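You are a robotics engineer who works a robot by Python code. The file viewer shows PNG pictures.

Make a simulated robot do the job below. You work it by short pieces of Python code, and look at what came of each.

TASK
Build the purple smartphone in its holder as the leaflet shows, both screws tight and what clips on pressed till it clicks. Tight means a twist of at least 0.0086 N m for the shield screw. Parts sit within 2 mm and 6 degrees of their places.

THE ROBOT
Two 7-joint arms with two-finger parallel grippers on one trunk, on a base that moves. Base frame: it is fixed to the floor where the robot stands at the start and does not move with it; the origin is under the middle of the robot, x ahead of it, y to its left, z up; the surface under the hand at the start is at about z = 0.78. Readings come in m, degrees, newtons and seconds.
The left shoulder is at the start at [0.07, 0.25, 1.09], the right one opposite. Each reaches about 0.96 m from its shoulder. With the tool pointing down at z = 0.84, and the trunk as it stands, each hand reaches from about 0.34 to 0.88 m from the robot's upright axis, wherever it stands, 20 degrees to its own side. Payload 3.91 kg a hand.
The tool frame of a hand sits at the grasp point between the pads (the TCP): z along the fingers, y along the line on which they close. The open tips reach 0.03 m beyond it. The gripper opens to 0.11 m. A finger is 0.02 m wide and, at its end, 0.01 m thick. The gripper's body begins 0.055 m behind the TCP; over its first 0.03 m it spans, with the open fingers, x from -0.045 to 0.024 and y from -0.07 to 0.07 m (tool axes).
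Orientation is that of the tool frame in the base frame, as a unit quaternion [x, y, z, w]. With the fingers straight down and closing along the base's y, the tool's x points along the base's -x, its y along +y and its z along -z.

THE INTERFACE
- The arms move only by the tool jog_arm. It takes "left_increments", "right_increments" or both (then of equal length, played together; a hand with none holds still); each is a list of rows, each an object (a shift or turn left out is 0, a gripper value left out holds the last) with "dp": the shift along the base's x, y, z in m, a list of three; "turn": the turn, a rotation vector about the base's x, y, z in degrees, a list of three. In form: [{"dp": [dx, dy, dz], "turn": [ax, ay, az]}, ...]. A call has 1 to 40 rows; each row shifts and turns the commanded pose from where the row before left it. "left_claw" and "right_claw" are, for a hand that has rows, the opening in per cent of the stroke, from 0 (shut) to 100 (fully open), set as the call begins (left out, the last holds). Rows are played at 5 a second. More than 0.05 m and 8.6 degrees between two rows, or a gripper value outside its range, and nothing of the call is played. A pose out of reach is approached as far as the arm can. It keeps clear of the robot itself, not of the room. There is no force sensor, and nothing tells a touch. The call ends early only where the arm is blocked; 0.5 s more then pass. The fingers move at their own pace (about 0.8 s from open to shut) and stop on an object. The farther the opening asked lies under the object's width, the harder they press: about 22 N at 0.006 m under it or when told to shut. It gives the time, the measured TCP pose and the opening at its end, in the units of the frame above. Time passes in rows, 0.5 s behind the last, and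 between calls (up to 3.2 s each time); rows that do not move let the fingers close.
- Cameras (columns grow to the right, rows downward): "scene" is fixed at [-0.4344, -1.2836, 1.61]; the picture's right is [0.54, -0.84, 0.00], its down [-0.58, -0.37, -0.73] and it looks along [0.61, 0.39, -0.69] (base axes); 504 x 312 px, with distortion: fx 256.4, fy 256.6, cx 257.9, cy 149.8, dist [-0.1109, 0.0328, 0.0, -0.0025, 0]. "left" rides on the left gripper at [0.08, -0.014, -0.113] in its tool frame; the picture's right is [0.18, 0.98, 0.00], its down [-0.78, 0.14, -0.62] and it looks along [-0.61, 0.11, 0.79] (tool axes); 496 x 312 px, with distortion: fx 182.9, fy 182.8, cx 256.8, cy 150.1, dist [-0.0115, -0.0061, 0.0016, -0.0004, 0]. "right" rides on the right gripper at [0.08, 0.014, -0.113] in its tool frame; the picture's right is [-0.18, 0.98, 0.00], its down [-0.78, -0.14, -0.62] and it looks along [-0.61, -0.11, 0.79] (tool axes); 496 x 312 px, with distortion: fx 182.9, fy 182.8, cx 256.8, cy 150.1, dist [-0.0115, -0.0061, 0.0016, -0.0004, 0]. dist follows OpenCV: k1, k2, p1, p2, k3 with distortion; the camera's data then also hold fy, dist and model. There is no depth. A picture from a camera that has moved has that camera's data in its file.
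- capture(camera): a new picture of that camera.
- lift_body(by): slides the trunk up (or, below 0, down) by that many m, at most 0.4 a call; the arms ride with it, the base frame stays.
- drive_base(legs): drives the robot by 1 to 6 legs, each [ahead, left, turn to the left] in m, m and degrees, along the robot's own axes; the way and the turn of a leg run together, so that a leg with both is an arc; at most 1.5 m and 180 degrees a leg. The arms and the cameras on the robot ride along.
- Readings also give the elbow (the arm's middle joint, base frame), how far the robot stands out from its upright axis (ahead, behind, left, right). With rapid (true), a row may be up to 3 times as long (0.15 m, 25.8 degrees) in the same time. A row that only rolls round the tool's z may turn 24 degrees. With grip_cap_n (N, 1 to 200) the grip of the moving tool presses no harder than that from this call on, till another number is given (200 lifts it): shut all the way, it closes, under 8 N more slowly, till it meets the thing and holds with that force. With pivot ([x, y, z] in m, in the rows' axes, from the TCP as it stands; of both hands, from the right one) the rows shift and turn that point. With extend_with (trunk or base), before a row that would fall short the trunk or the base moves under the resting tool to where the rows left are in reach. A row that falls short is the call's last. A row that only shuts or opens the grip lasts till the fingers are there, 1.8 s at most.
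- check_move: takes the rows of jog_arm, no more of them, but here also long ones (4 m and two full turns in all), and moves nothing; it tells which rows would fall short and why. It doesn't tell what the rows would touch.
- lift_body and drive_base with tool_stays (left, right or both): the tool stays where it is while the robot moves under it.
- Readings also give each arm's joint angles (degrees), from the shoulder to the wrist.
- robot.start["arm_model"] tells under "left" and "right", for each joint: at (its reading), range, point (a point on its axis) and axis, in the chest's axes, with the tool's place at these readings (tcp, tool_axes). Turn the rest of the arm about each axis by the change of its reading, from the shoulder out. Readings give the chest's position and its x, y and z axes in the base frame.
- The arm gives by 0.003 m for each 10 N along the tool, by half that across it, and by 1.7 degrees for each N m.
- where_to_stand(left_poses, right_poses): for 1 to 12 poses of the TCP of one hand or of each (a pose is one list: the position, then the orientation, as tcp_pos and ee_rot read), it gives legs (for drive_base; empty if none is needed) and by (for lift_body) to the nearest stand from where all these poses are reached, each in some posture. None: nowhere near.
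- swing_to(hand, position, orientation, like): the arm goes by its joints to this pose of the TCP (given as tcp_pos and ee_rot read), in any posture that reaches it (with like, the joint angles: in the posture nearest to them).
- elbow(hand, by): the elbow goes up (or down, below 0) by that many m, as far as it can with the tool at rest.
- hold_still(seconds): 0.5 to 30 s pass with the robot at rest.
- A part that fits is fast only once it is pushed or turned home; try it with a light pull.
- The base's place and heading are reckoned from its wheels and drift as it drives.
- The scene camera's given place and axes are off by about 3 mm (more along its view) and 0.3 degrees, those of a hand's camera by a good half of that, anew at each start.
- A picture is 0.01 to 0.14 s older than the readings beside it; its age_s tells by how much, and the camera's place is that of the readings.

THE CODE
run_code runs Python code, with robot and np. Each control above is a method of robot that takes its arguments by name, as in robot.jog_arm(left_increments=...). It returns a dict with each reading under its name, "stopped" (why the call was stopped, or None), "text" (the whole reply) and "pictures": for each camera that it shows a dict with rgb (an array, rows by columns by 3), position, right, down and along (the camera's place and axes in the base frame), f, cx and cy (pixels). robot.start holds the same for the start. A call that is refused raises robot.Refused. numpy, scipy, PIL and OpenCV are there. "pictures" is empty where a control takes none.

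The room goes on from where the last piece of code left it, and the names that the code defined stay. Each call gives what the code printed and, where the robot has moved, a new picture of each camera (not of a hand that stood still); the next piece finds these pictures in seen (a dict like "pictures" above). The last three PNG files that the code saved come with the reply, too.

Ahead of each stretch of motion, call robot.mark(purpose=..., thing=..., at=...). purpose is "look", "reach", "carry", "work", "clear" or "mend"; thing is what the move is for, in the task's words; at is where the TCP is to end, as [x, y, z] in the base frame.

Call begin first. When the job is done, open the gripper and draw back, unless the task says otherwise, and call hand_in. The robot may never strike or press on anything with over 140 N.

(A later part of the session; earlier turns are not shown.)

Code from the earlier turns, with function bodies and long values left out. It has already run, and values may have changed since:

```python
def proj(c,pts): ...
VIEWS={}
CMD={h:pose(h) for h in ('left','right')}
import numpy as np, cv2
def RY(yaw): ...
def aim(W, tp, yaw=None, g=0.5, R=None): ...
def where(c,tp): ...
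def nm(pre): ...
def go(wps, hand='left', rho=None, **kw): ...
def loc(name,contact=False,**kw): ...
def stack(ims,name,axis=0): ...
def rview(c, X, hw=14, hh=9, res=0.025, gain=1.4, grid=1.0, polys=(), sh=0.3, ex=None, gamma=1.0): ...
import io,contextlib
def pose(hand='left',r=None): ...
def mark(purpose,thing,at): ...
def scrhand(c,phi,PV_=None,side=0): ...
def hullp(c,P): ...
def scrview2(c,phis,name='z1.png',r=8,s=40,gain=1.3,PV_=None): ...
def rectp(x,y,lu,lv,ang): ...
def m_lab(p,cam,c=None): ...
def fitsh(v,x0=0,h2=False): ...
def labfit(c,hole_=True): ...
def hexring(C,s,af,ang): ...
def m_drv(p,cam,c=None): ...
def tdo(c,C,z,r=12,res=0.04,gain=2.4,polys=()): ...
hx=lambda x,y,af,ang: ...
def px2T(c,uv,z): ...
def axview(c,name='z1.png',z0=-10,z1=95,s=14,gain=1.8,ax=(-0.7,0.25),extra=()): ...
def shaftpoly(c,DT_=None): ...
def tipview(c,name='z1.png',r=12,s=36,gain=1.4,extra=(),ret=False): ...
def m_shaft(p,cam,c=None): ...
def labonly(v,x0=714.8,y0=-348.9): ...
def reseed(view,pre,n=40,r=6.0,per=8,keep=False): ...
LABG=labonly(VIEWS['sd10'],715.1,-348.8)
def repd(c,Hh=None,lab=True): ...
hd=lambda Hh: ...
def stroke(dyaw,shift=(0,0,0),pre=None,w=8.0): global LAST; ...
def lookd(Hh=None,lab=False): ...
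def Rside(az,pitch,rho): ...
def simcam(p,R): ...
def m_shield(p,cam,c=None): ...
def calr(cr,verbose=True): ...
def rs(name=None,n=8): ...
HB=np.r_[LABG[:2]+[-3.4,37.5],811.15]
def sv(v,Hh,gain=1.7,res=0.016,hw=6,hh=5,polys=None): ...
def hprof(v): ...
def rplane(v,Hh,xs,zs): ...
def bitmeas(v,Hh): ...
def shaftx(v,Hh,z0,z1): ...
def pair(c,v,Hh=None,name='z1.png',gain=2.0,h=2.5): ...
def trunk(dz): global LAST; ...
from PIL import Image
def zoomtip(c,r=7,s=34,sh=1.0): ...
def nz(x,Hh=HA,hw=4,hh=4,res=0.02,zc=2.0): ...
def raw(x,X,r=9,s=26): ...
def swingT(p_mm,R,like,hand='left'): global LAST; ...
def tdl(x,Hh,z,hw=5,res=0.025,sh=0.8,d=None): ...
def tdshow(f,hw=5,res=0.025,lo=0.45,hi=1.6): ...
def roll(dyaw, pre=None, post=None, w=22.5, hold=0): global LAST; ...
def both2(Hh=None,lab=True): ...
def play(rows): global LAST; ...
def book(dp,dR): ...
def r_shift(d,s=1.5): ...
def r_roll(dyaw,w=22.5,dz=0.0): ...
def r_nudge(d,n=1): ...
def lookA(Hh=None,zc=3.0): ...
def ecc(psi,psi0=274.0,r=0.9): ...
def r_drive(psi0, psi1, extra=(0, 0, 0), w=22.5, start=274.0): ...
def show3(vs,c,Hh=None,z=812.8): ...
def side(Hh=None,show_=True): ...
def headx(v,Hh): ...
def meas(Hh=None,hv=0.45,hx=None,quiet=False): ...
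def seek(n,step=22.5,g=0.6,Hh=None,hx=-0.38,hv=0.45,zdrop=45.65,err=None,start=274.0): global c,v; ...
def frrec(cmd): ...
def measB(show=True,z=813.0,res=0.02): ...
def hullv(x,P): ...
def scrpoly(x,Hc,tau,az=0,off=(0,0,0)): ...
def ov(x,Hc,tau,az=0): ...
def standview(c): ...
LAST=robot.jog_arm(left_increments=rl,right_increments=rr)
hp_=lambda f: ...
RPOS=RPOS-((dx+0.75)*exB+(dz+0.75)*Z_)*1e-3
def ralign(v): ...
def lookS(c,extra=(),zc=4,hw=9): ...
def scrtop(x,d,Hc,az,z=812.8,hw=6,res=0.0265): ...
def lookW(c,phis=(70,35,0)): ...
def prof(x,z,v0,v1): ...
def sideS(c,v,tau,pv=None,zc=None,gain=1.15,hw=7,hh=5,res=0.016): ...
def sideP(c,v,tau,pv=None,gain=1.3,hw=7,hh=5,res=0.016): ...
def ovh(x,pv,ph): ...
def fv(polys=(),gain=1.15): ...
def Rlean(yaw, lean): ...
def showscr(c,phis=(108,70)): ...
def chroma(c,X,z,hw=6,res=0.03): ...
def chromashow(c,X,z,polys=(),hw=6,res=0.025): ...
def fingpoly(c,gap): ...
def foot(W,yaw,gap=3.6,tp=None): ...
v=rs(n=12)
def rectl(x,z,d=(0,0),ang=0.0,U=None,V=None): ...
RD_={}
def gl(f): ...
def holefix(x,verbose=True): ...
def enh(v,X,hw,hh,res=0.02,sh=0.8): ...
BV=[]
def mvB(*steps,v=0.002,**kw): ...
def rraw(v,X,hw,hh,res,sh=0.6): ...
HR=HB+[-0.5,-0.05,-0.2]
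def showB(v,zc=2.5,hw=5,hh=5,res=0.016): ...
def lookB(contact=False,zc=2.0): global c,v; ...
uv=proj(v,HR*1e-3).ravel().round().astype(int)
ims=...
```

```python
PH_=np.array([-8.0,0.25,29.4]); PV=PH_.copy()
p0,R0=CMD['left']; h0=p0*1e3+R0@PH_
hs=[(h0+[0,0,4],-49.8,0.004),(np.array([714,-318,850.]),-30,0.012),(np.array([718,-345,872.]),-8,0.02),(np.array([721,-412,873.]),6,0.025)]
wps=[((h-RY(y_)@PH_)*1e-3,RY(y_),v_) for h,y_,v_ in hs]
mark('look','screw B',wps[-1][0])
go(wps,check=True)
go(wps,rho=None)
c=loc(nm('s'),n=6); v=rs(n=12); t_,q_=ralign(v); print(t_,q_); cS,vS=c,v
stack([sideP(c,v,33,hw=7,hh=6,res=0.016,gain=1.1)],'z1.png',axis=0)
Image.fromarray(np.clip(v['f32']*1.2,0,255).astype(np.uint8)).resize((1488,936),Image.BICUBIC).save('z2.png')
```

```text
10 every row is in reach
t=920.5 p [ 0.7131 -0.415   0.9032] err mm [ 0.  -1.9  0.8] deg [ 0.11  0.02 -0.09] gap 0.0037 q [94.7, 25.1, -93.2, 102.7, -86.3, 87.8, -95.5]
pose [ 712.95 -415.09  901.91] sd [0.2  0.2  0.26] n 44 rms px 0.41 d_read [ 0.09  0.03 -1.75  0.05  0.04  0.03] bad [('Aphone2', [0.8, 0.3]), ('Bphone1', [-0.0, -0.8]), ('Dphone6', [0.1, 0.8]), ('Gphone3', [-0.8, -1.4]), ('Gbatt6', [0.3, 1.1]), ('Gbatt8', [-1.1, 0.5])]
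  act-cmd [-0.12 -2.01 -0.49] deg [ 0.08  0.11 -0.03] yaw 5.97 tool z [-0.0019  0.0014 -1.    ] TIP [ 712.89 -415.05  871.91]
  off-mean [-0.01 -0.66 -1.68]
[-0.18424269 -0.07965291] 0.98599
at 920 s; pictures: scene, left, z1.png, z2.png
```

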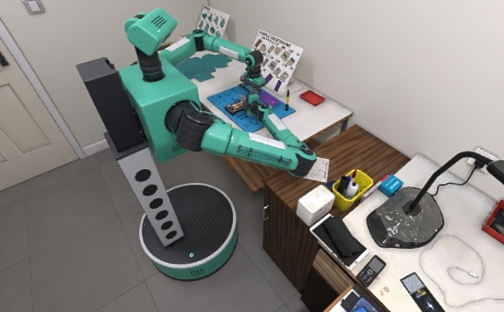

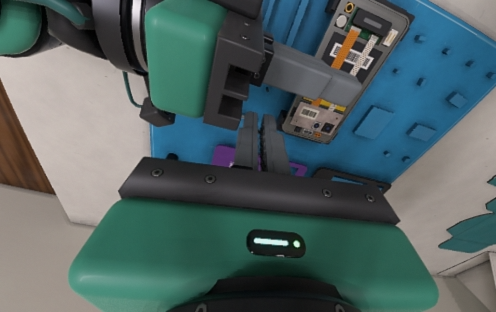

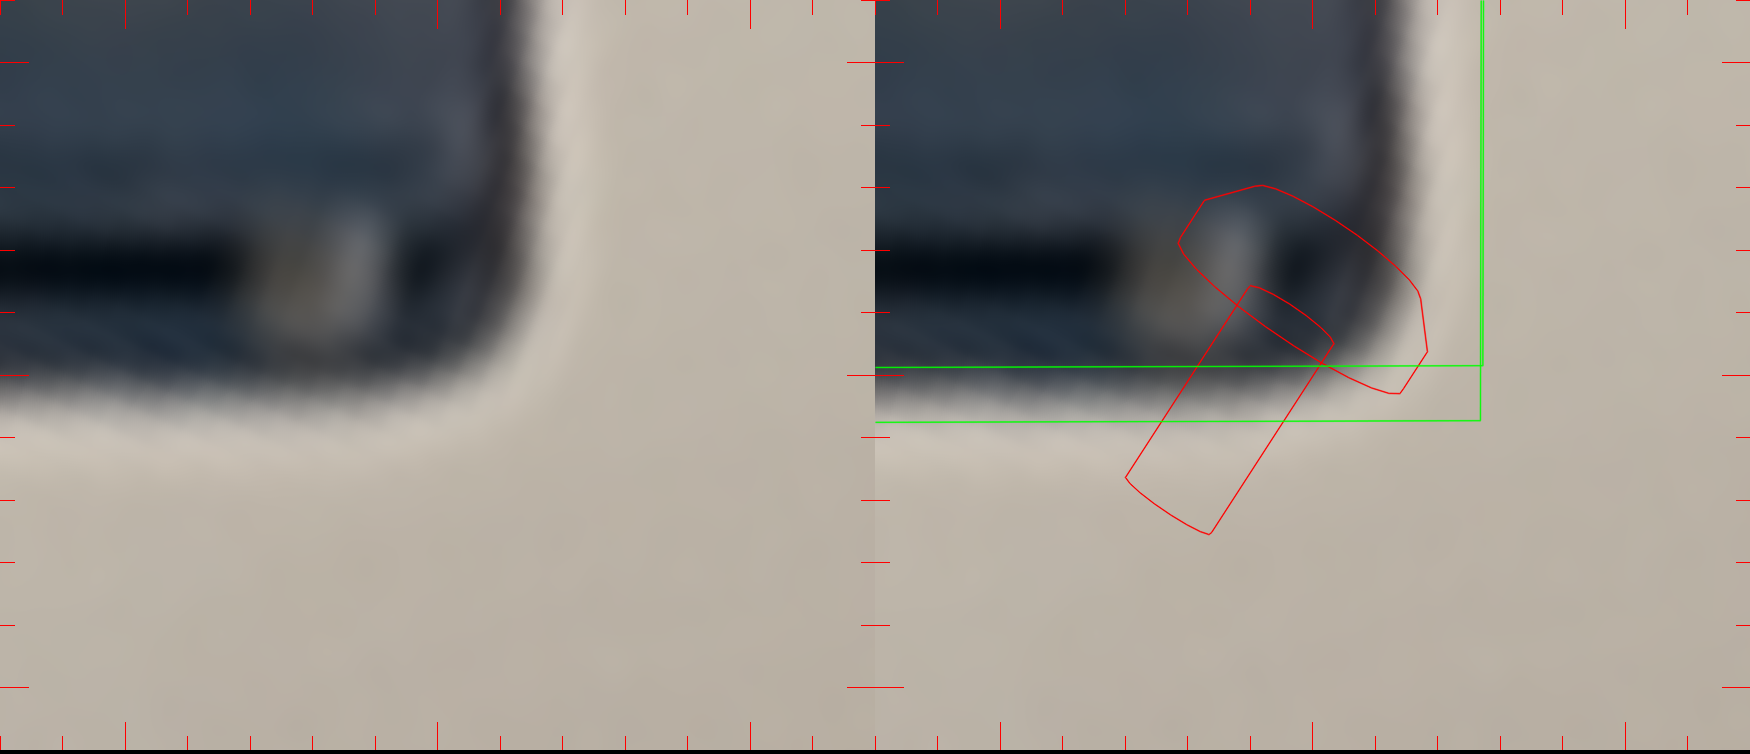

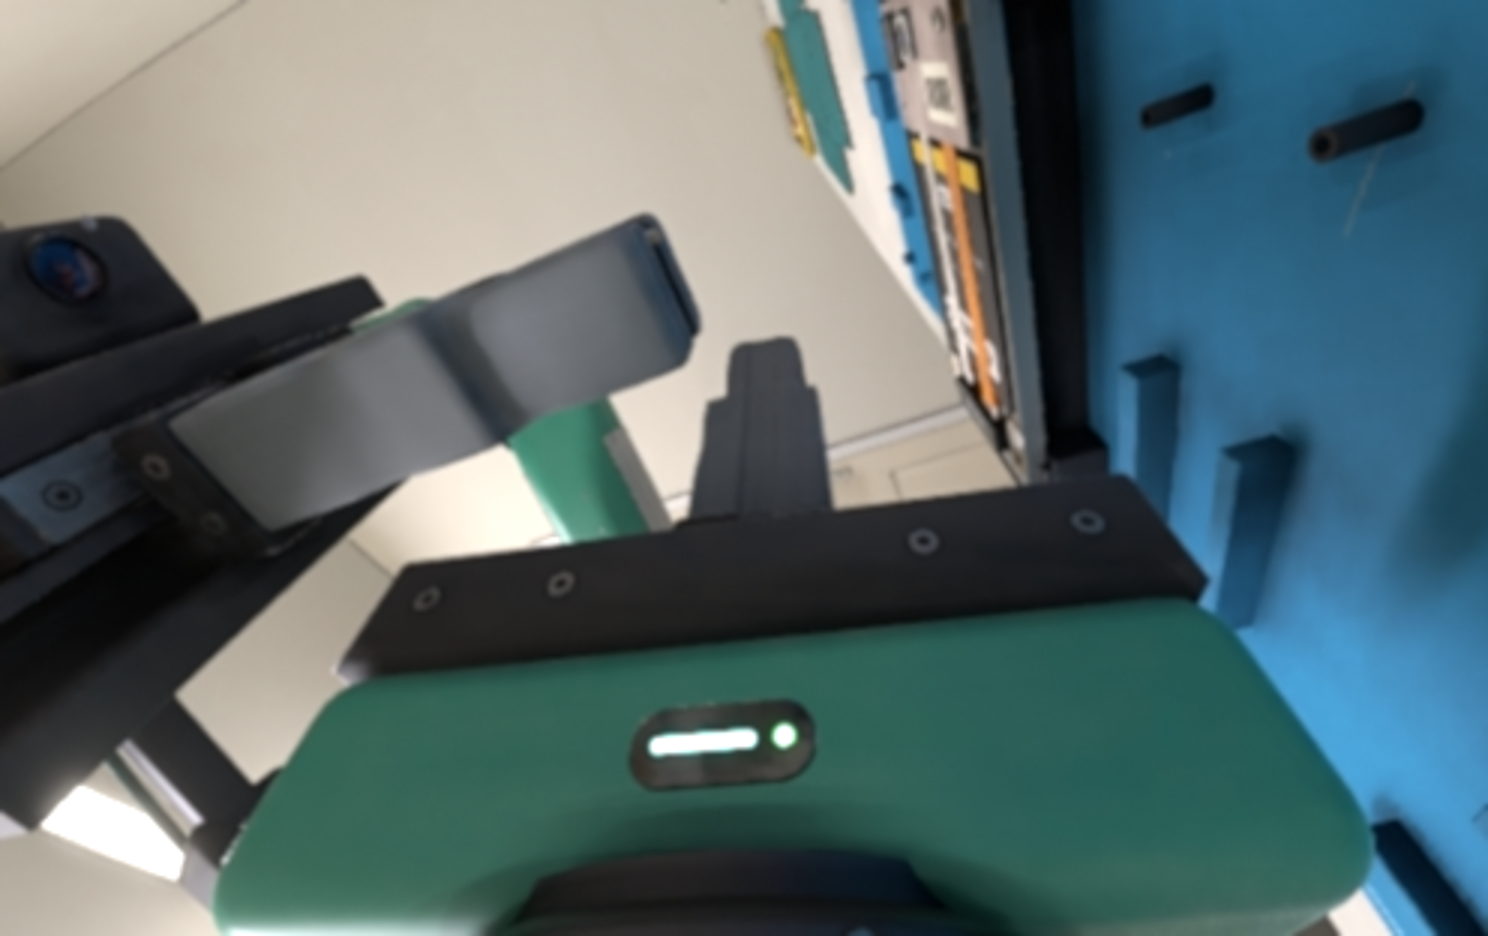

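```python
X=where(c,PV)+[-2,0,0.3]
f_=rraw(v,X,6,4,0.01,sh=1.0); lo,hi=10,110; im=(np.clip((f_-lo)/(hi-lo),0,1)*255).astype(np.uint8).copy()
for k in range(-5,6): cv2.line(im,(600+k*100,0),(600+k*100,20),(255,0,0),1)
for k in range(-3,4): cv2.line(im,(0,400+k*100),(20,400+k*100),(255,0,0),1)
g=f_[...,0]-0.6*f_[...,2]; im2=np.repeat((np.clip((g+8)/45,0,1)*255).astype(np.uint8)[...,None],3,2)
stack([im,im2],'z1.png',axis=0)
Image.fromarray(rview(v,where(c,[0,0,29]),hw=14,hh=7,res=0.015,gain=1.8,sh=1.0)).save('z2.png')
```

```text
at 920 s; pictures: z1.png, z2.png
```

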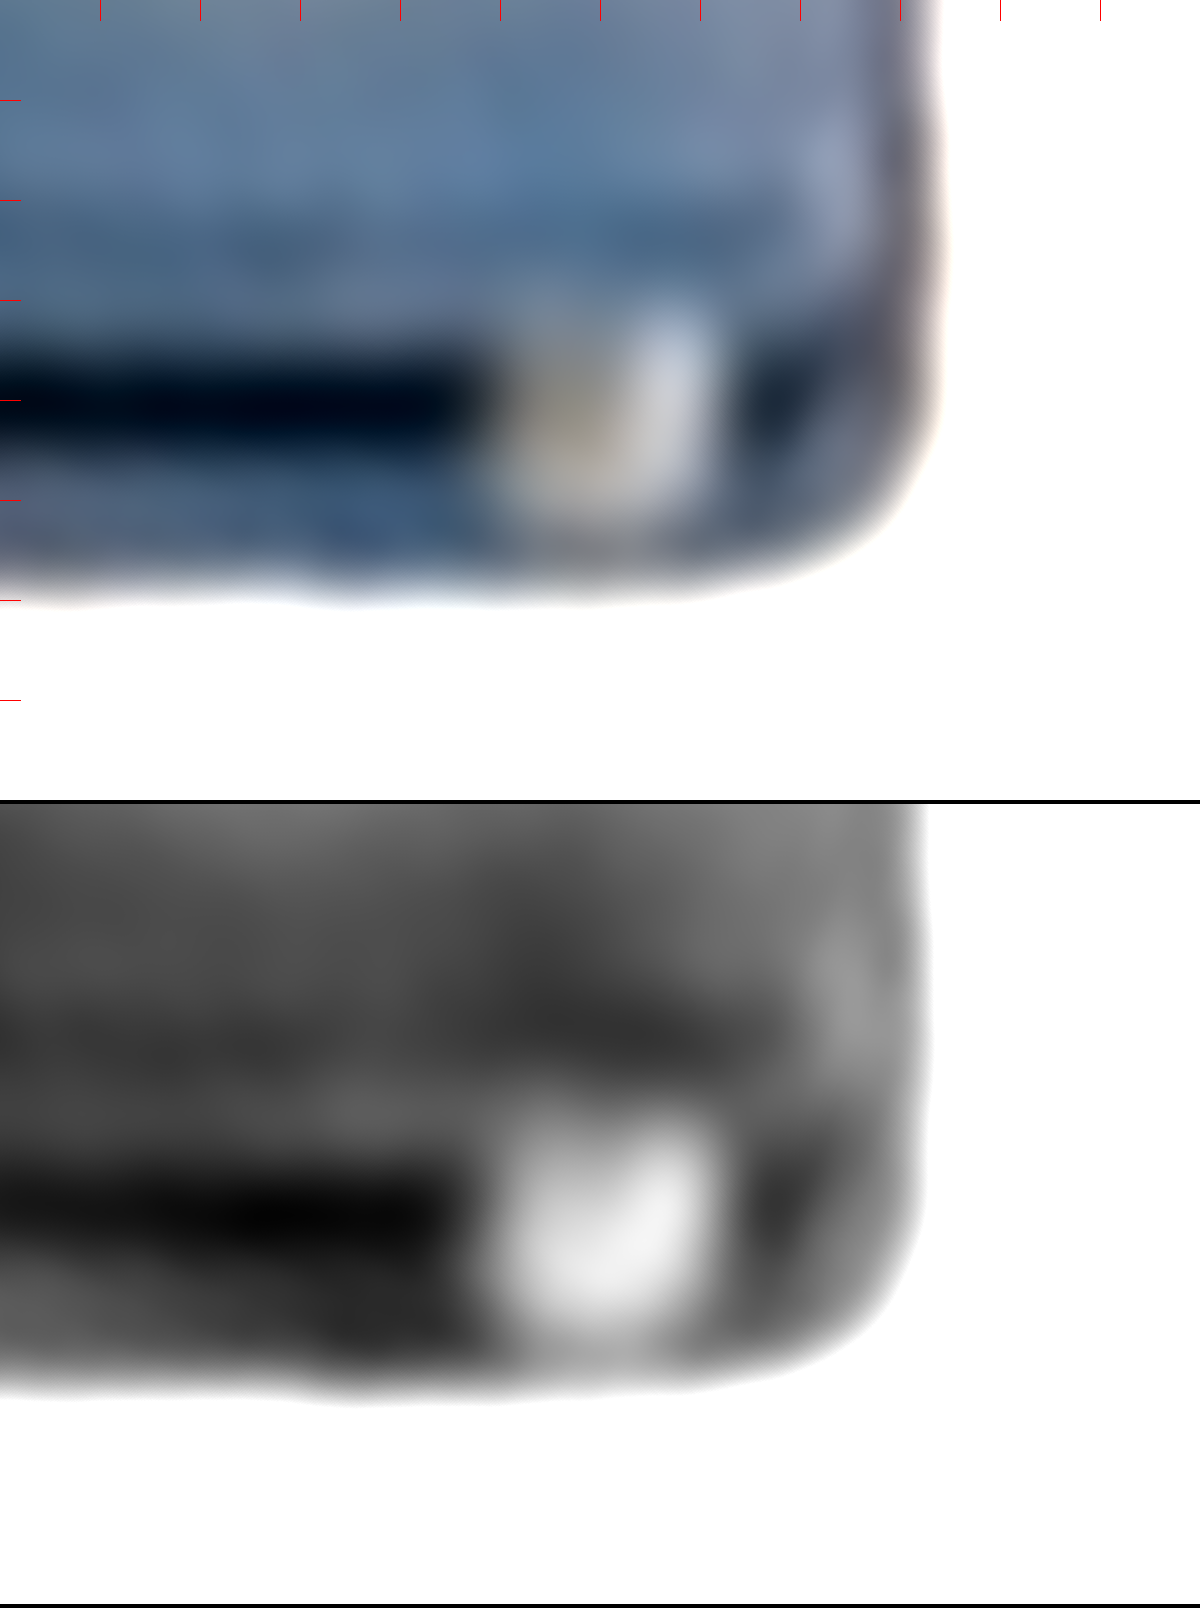

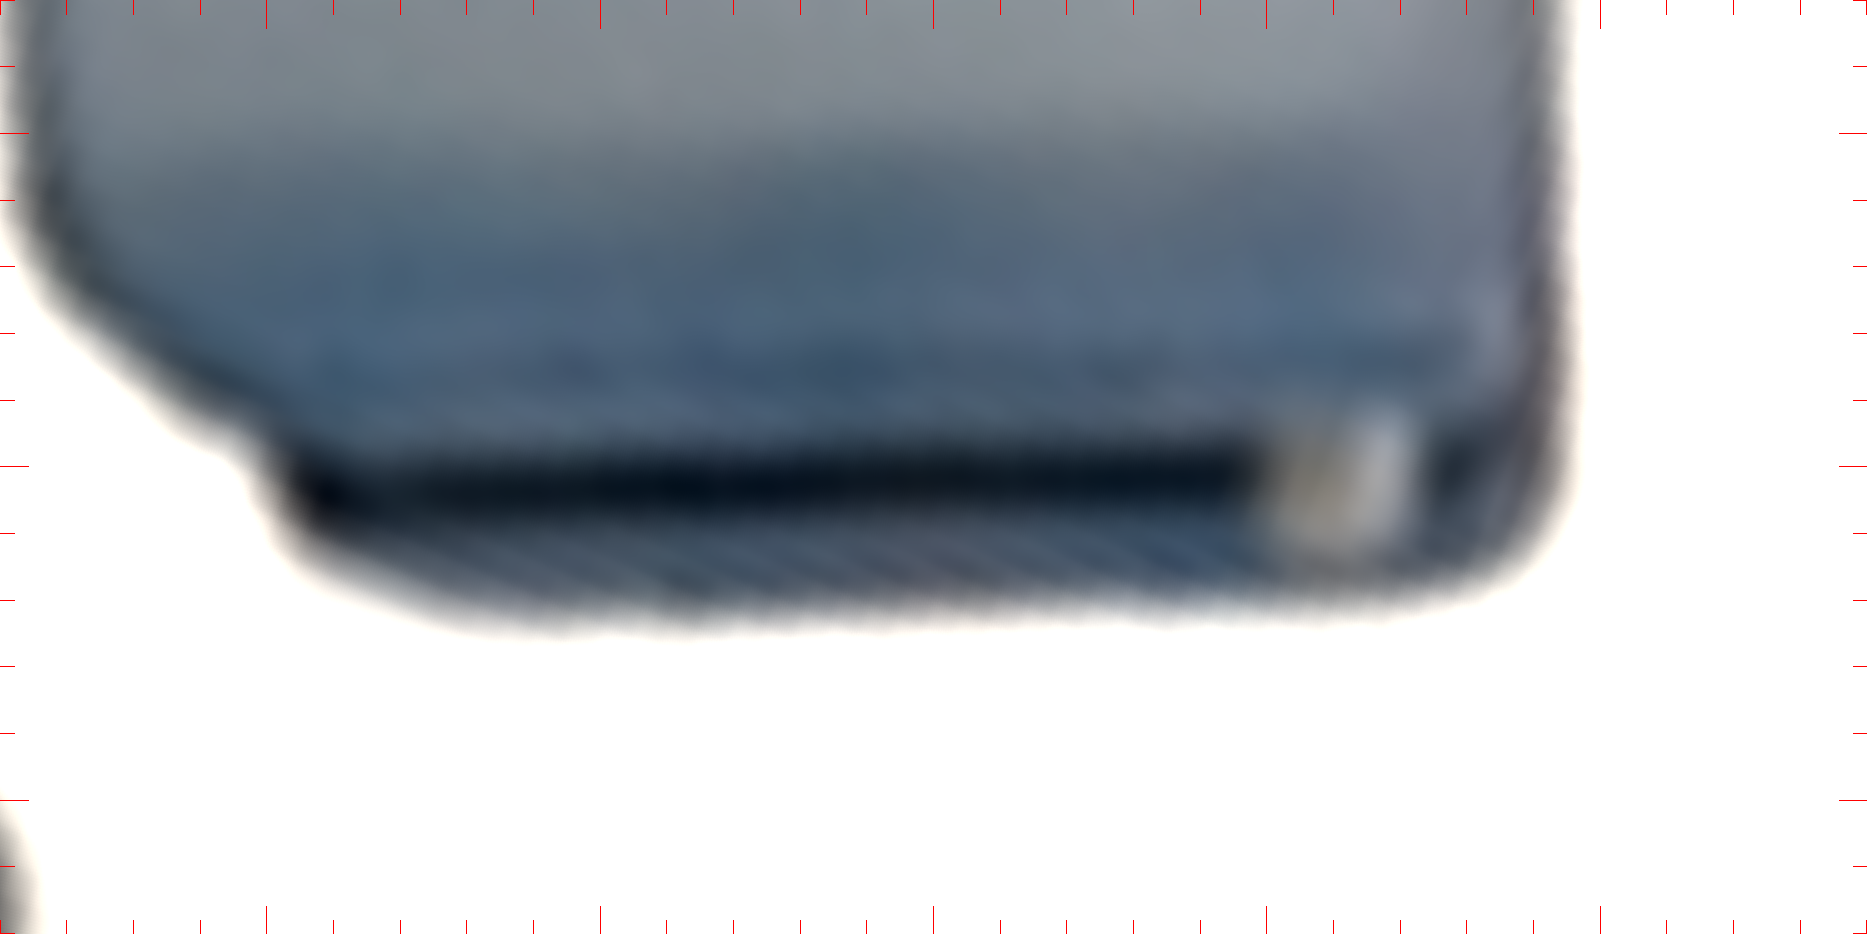

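```python
h0=where(c,PH_); wps=[]
for s_ in np.linspace(0,1,7)[1:]:
    R_=RY(6+(97.3-6)*s_); wps.append(((h0+np.array([0,-3,-2])*s_-R_@PH_)*1e-3,R_,0.04))
go(wps,wmax=8.0,rho=None)
c=loc(nm('s'),n=6); v=rs(n=12); t_,q_=ralign(v); print(t_,q_); cF,vF=c,v
X=where(c,PV)+[0,0,0.5]
f_=rraw(v,X,7,5,0.01,sh=1.0); im=(np.clip(f_/200,0,1)**0.8*255).astype(np.uint8).copy()
for k in range(-6,7): cv2.line(im,(700+k*100,0),(700+k*100,20),(255,0,0),1)
for k in range(-4,5): cv2.line(im,(0,500+k*100),(20,500+k*100),(255,0,0),1)
stack([im],'z1.png',axis=0)
```

```text
t=923.6 p [ 0.7226 -0.425   0.9007] err mm [ 0.5 -0.1  0.8] deg [ 0.34  0.33 -0.14] gap 0.0037 q [95.6, 23.2, -95.3, 100.0, -85.5, 86.3, -5.4]
pose [ 722.7  -425.46  900.75] sd [0.19 0.16 0.19] n 38 rms px 0.34 d_read [-0.52 -0.4   0.21 -0.   -0.03  0.2 ] bad [('scrB', [1.0, -0.1]), ('Afped4', [-1.0, 0.1]), ('Adeco5', [0.3, 0.8]), ('Ephone5', [0.5, -0.8]), ('Edeco4', [0.2, -0.9])]
  act-cmd [ 0.61 -0.58  0.86] deg [0.27 0.29 0.05] yaw 97.35 tool z [-0.0051  0.0046 -1.    ] TIP [ 722.55 -425.32  870.76]
  off-mean [ 0.66 -1.11 -0.69]
[-0.21551309  0.02679634] 0.9867355
at 924 s; pictures: scene, left, z1.png
```

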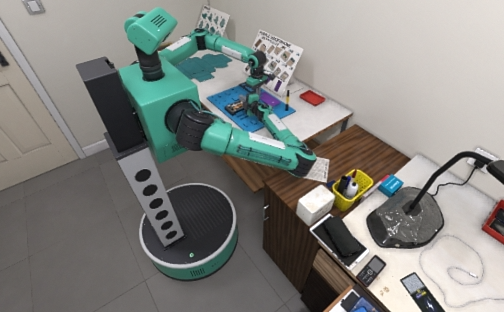

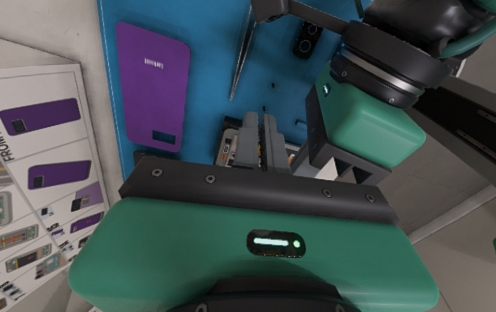

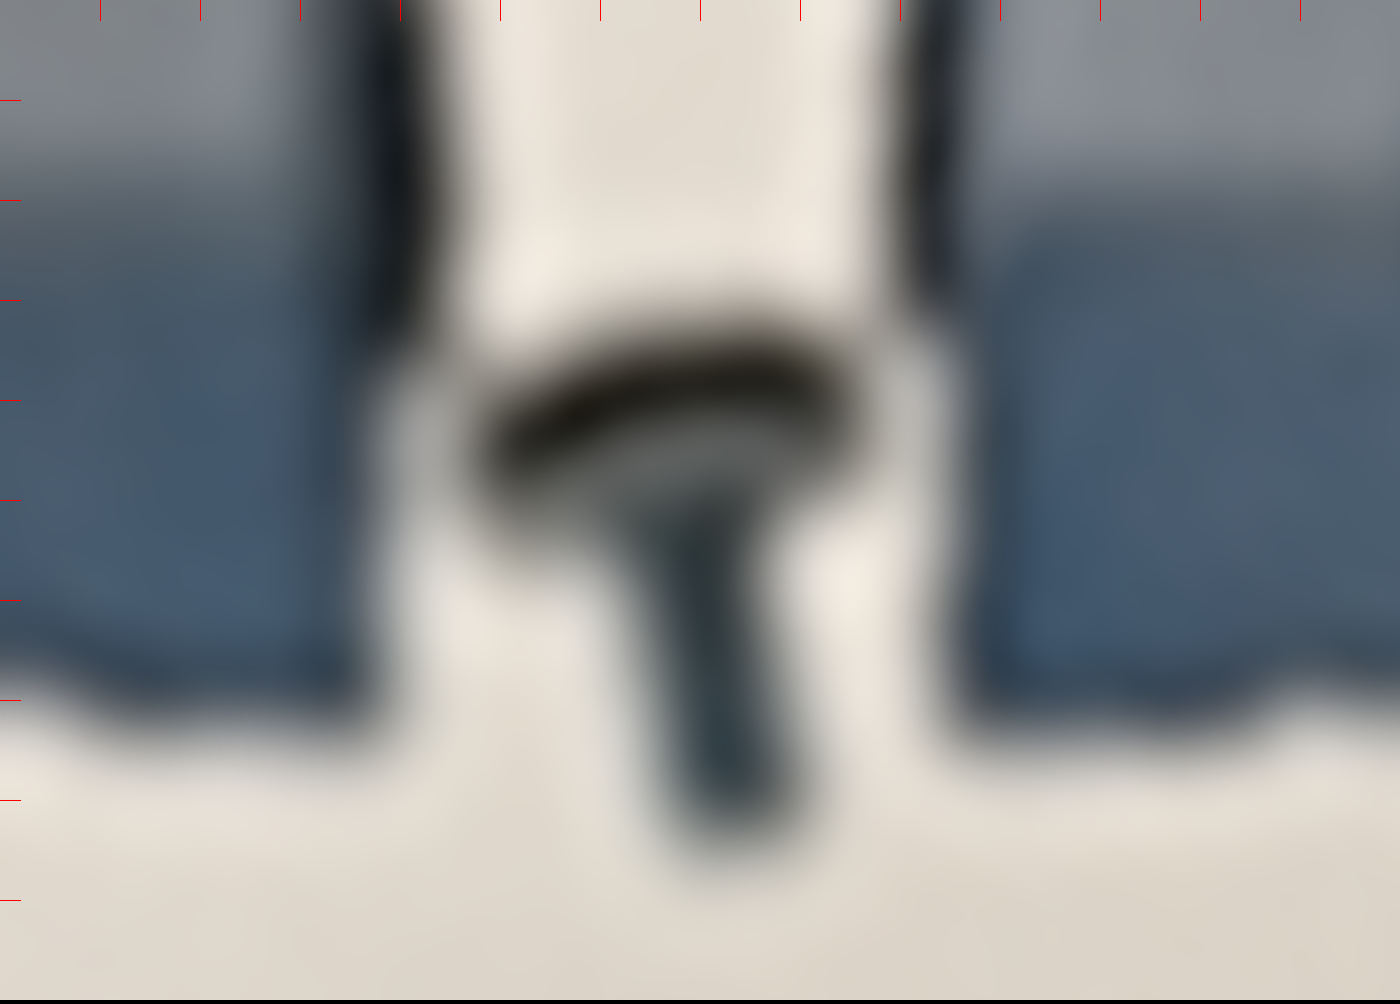

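```python
TIPB=np.array([-7.0,-0.5,32.5]); TH=11.5
h0=where(c,TIPB)
hs=[(np.array([719,-385,867.]),RY(70),0.03),(np.array([715,-340,856.]),RY(25),0.03),(np.array([712.5,-316,836.]),Rlean(-15,-4),0.02),(HB+[0,0,9],Rlean(-42,-9),0.01),(HB+[0,0,4.5],Rlean(-49,-TH),0.004)]
wps=[((h-R_@TIPB)*1e-3,R_,v_) for h,R_,v_ in hs]
mark('carry','screw B',aim(HB-[0,0,1.3],TIPB,-49)[0])
x=go(wps,check=True,wmax=8.0)
if 'every row' in x['text']:
    go(wps,wmax=8.0,rho=0.4)
    def zfix(c,z):
        # slide the camera along its ray to hole B until the TCP's height is z (mm)
        o=c['position']*1e3; r=HB-o; d=r*((z-c['p'][2]*1e3)/r[2])*1e-3; x=dict(c); x['position']=c['position']+d; x['p']=c['p']+d; return x
    def lookB(contact=False,zc=2.0,z=None,verbose=False):
        global c,v
        with contextlib.redirect_stdout(io.StringIO()): c=loc(nm('s'),n=6,contact=contact)
        pr,Rr=pose('left'); zr=pr[2]*1e3; toe=min(where(c,[8.2,y_,29.7])[2] for y_ in (2.5,))-1.5-809.7
        x=zfix(c,c['p'][2]*1e3+DZ[0]); dh=holefix(x,verbose); c['d']=dh
        t=where(x,TIPB)-HB-np.r_[dh,0]; a=np.radians(-49+180); tt=np.array([t[0]*np.cos(a)+t[1]*np.sin(a),t[0]*np.sin(a)-t[1]*np.cos(a)])
        print('tip-hole: x %.2f y %.2f  height %.2f | loc %.2f reading %.2f | toe over lip (loc) %.2f off'%(tt[0],tt[1],t[2],where(c,TIPB)[2]-HB[2],(pr*1e3+Rr@TIPB)[2]-HB[2],toe),c['off'].round(2),'dh',dh.round(2),'gap',c['gap'],'img x %.2f'%(t[0]*0.994+t[1]*0.106),'lean %.2f'%np.degrees(np.arcsin(-c['R'][2,0])),'side %.2f'%np.degrees(c['R'][2,1]))
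        v=rs(n=16); t_,q_=ralign(v); BV.append((c,v,tt,t)); print('   reg',t_.round(2))
        stack([showB(x[1],zc=zc) for x in BV[-2:]],'z1.png',axis=0); return np.array([tt[0],tt[1],t[2]])
    DZ=[1.0]
    e=lookB(zc=4.5,verbose=True)
```

```text
22 every row is in reach
t=928.5 p [ 0.7041 -0.2996  0.8453] err mm [ 0.7  1.2 -0.8] deg [ 0.16  0.21 -0.03] gap 0.0037 q [90.5, 46.5, -97.8, 116.4, -97.5, 72.6, -156.9]
   li [-0.64 -0.17] res 0.29
   v85 [-0.63 -0.42] res 0.26
   nbu [-0.56 -0.07] res 0.18
   barS [-0.74 -0.47] res 0.19
   barN [-0.77  0.41] res 0.43
   labS [-0.14  0.58] res 0.20
   hole shift [-0.52  0.3 ] ang 0.32 scale 0.0050
tip-hole: x 0.98 y 1.06  height 4.47 | loc 3.47 reading 3.64 | toe over lip (loc) 3.21 off [ 0.69  0.64 -1.2 ] dh [-0.52  0.3 ] gap 0.0037 img x 0.31 lean 11.21 side -0.16
   reg [-0.4  -0.04]
at 928 s; pictures: scene, left, z1.png
```

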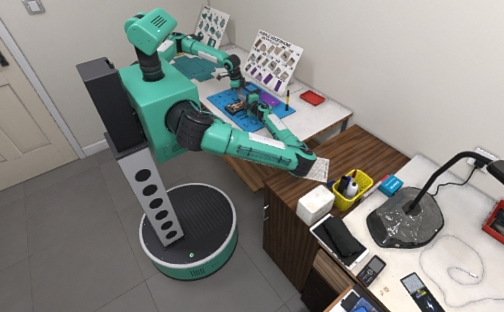

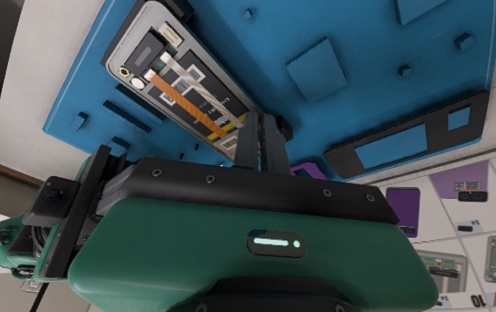

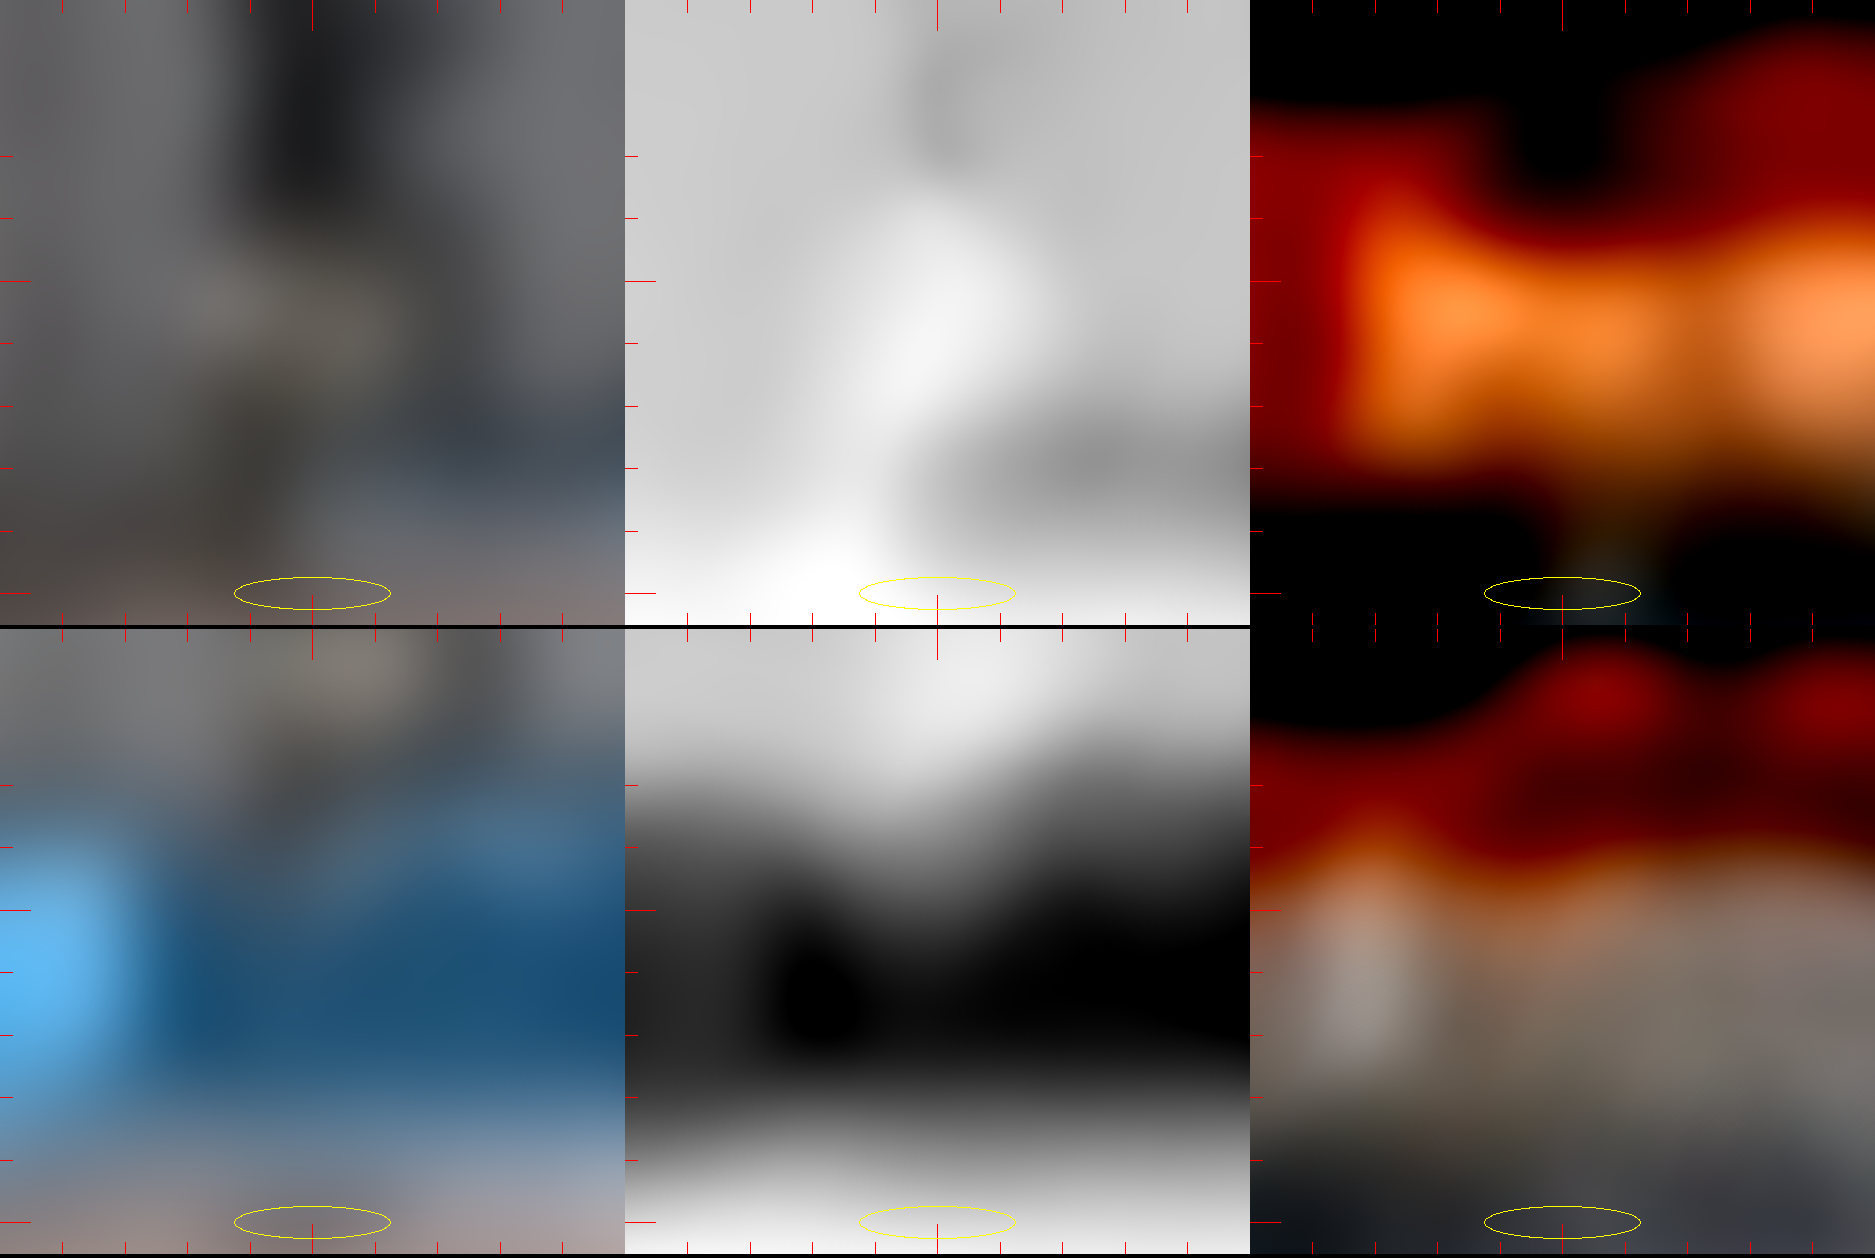

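```python
x=zfix(c,c['p'][2]*1e3+1.0)
def cmpimg(x,d,z=809.9):
    a=rectl(x,z,d)[0]; b=np.mean([rectl(VIEWS[k],z,RD_[k][:2]-LABG[:2])[0] for k in ['sd_327','sd_339','sd_349']],0)
    ga=a.mean(2); gb=b.mean(2); o=np.stack([ga*1.6,gb*1.6,gb*1.6],-1)
    return [cv2.resize(np.clip(i,0,255).astype(np.uint8),None,fx=2,fy=2,interpolation=cv2.INTER_CUBIC) for i in (a*1.5,o)]
r1=cmpimg(x,(-0.5,0.0)); r2=cmpimg(zfix(BV[-3][0],BV[-3][0]['p'][2]*1e3+1.0),(0,-0.1))
stack([np.hstack(r1),np.hstack(r2)],'z1.png',axis=0)
for b in BV[:-1]:
    print(); holefix(zfix(b[0],b[0]['p'][2]*1e3+1.0))
```

```text
li [-0.38 -0.17] res 0.18
   v85 [-0.33 -0.53] res 0.28
   nbu [-0.33 -0.34] res 0.11
   barS [-0.53 -0.42] res 0.19
   barN [-0.53  0.14] res 0.25
   labS [-0.13 -0.31] res 0.15
   hole shift [-0.14 -0.17] ang -0.04 scale 0.0059

   li [-0.29 -0.09] res 0.17
   v85 [-0.34 -0.44] res 0.21
   nbu [-0.16 -0.3 ] res 0.13
   barS [-0.53 -0.44] res 0.19
   barN [-0.51  0.18] res 0.26
   labS [ 0.04 -0.31] res 0.16
   hole shift [ 0.01 -0.07] ang -0.03 scale 0.0080

   li [-0.37 -0.2 ] res 0.20
   v85 [-0.43 -0.51] res 0.19
   nbu [-0.27 -0.37] res 0.11
   barS [-0.54 -0.42] res 0.19
   barN [-0.53  0.2 ] res 0.26
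   labS [-0.01 -0.32] res 0.16
   hole shift [-0.08 -0.14] ang -0.04 scale 0.0070

   li [-0.51 -0.1 ] res 0.19
   v85 [-0.38 -0.39] res 0.28
   nbu [-0.36 -0.14] res 0.08
   barS [-0.61 -0.42] res 0.19
   barN [-0.68  0.35] res 0.38
   labS [0.17 0.44] res 0.14
   hole shift [-0.26  0.31] ang 0.31 scale 0.0069
at 928 s; pictures: z1.png
```

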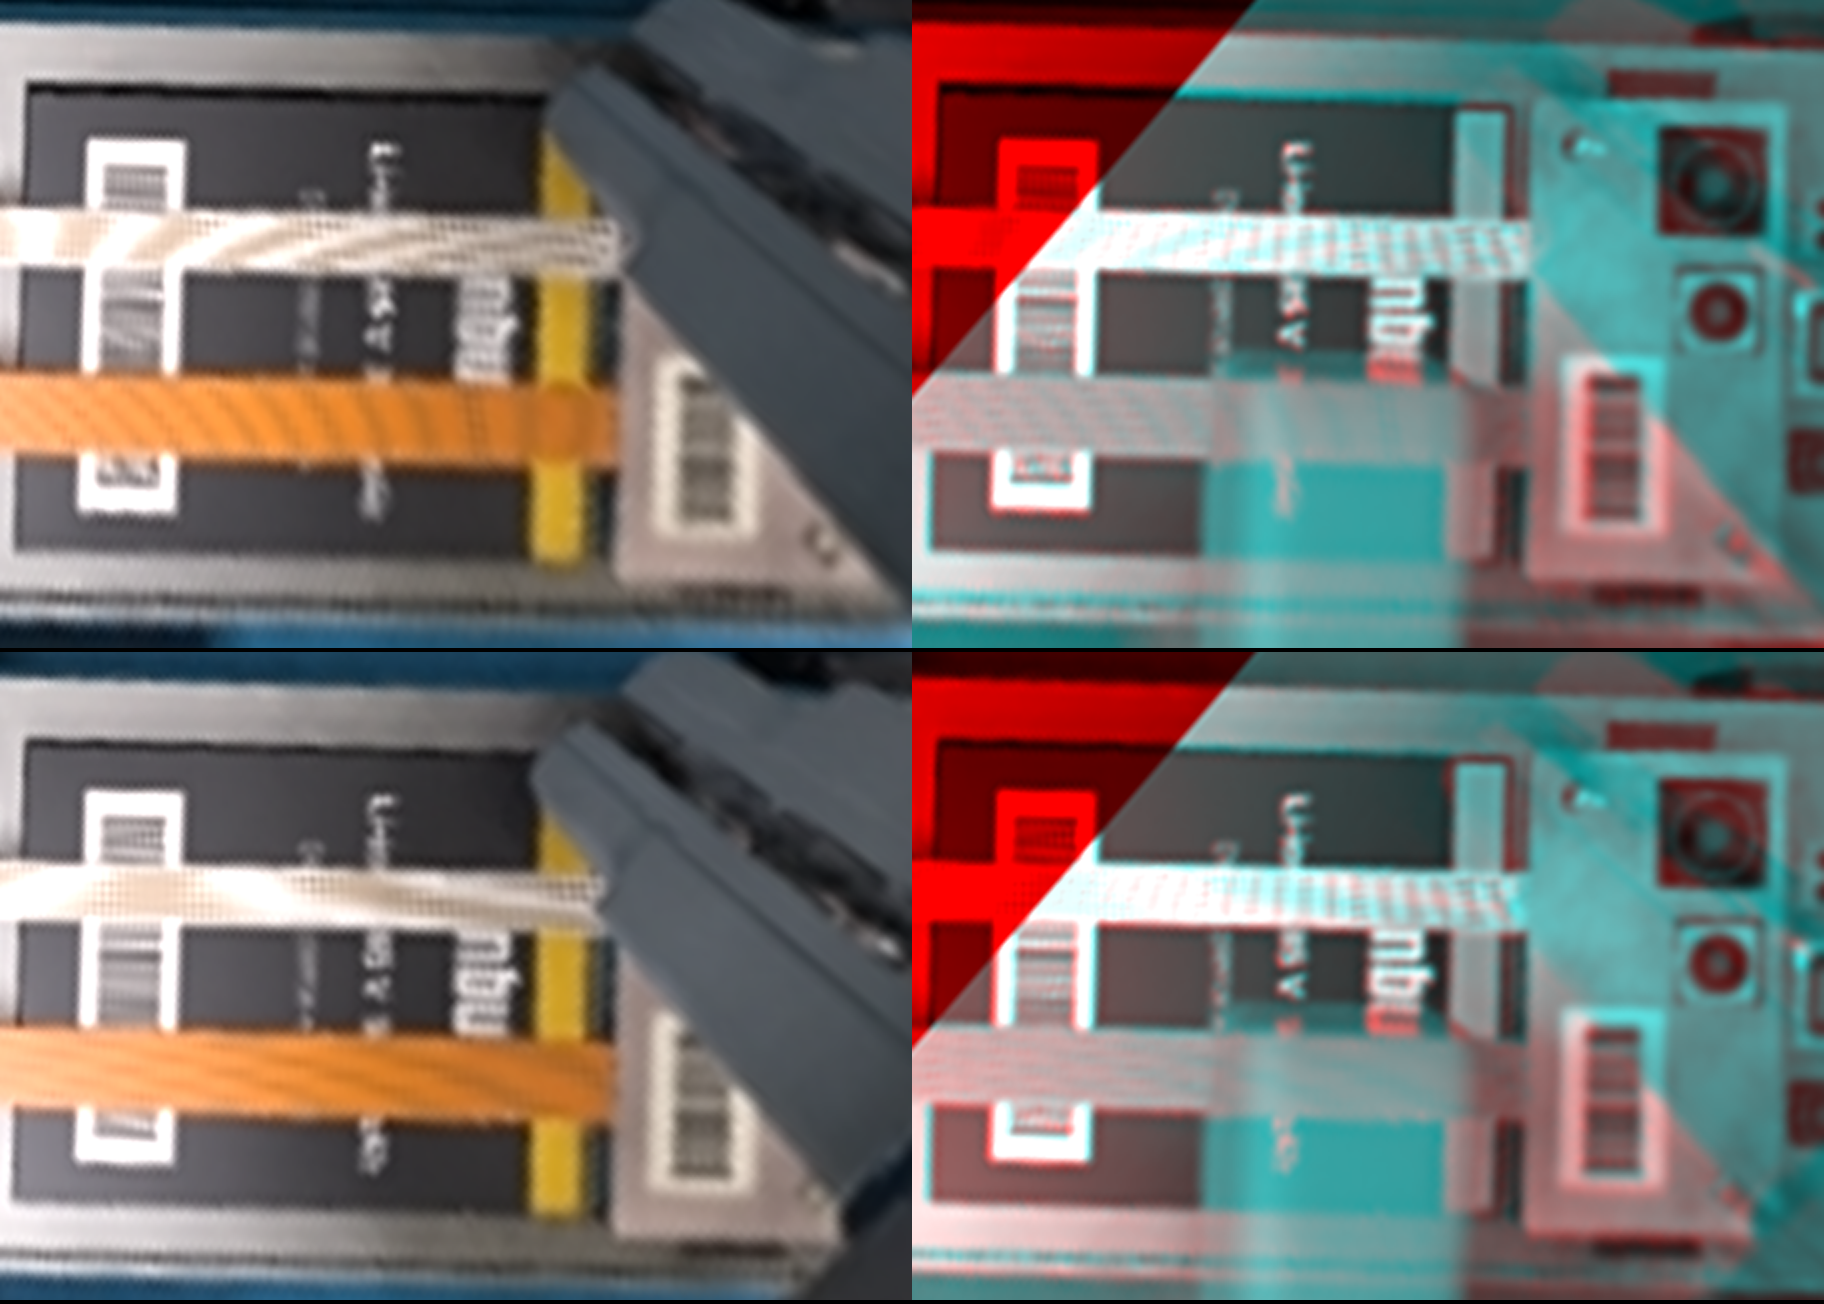

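```python
U2,V2=np.meshgrid(np.arange(688,738,0.06),np.arange(-328,-372,-0.06))
xa=zfix(BV[2][0],BV[2][0]['p'][2]*1e3+1.0); xb=zfix(BV[3][0],BV[3][0]['p'][2]*1e3+1.0)
A_=rectl(xa,811.15,(0,0),0,U2,V2); B_=rectl(xb,811.15,(0,0),0,U2,V2); C_=rectl(x,811.15,(0,0),0,U2,V2)
n8=lambda f:np.clip(f*1.5,0,255).astype(np.uint8)
d1=np.clip(128+(B_[0]-A_[0])*3,0,255).astype(np.uint8); d2=np.clip(128+(C_[0]-A_[0])*3,0,255).astype(np.uint8)
a=n8(B_[0]); a[B_[1]]//=2
stack([np.hstack([n8(A_[0]),a]),np.hstack([d1,d2])],'z1.png',axis=0)
for b in BV: print((b[1]['position']-RPOS)*1e3)
```

```text
[-0.02860234 -0.00309417  0.03864359]
[-0.02920836 -0.00315973  0.05624016]
[-0.0535052  -0.00578814  0.0567931 ]
[0.28849037 0.03120862 0.06979701]
[0.39544803 0.0427792  0.04050036]
at 928 s; pictures: z1.png
```

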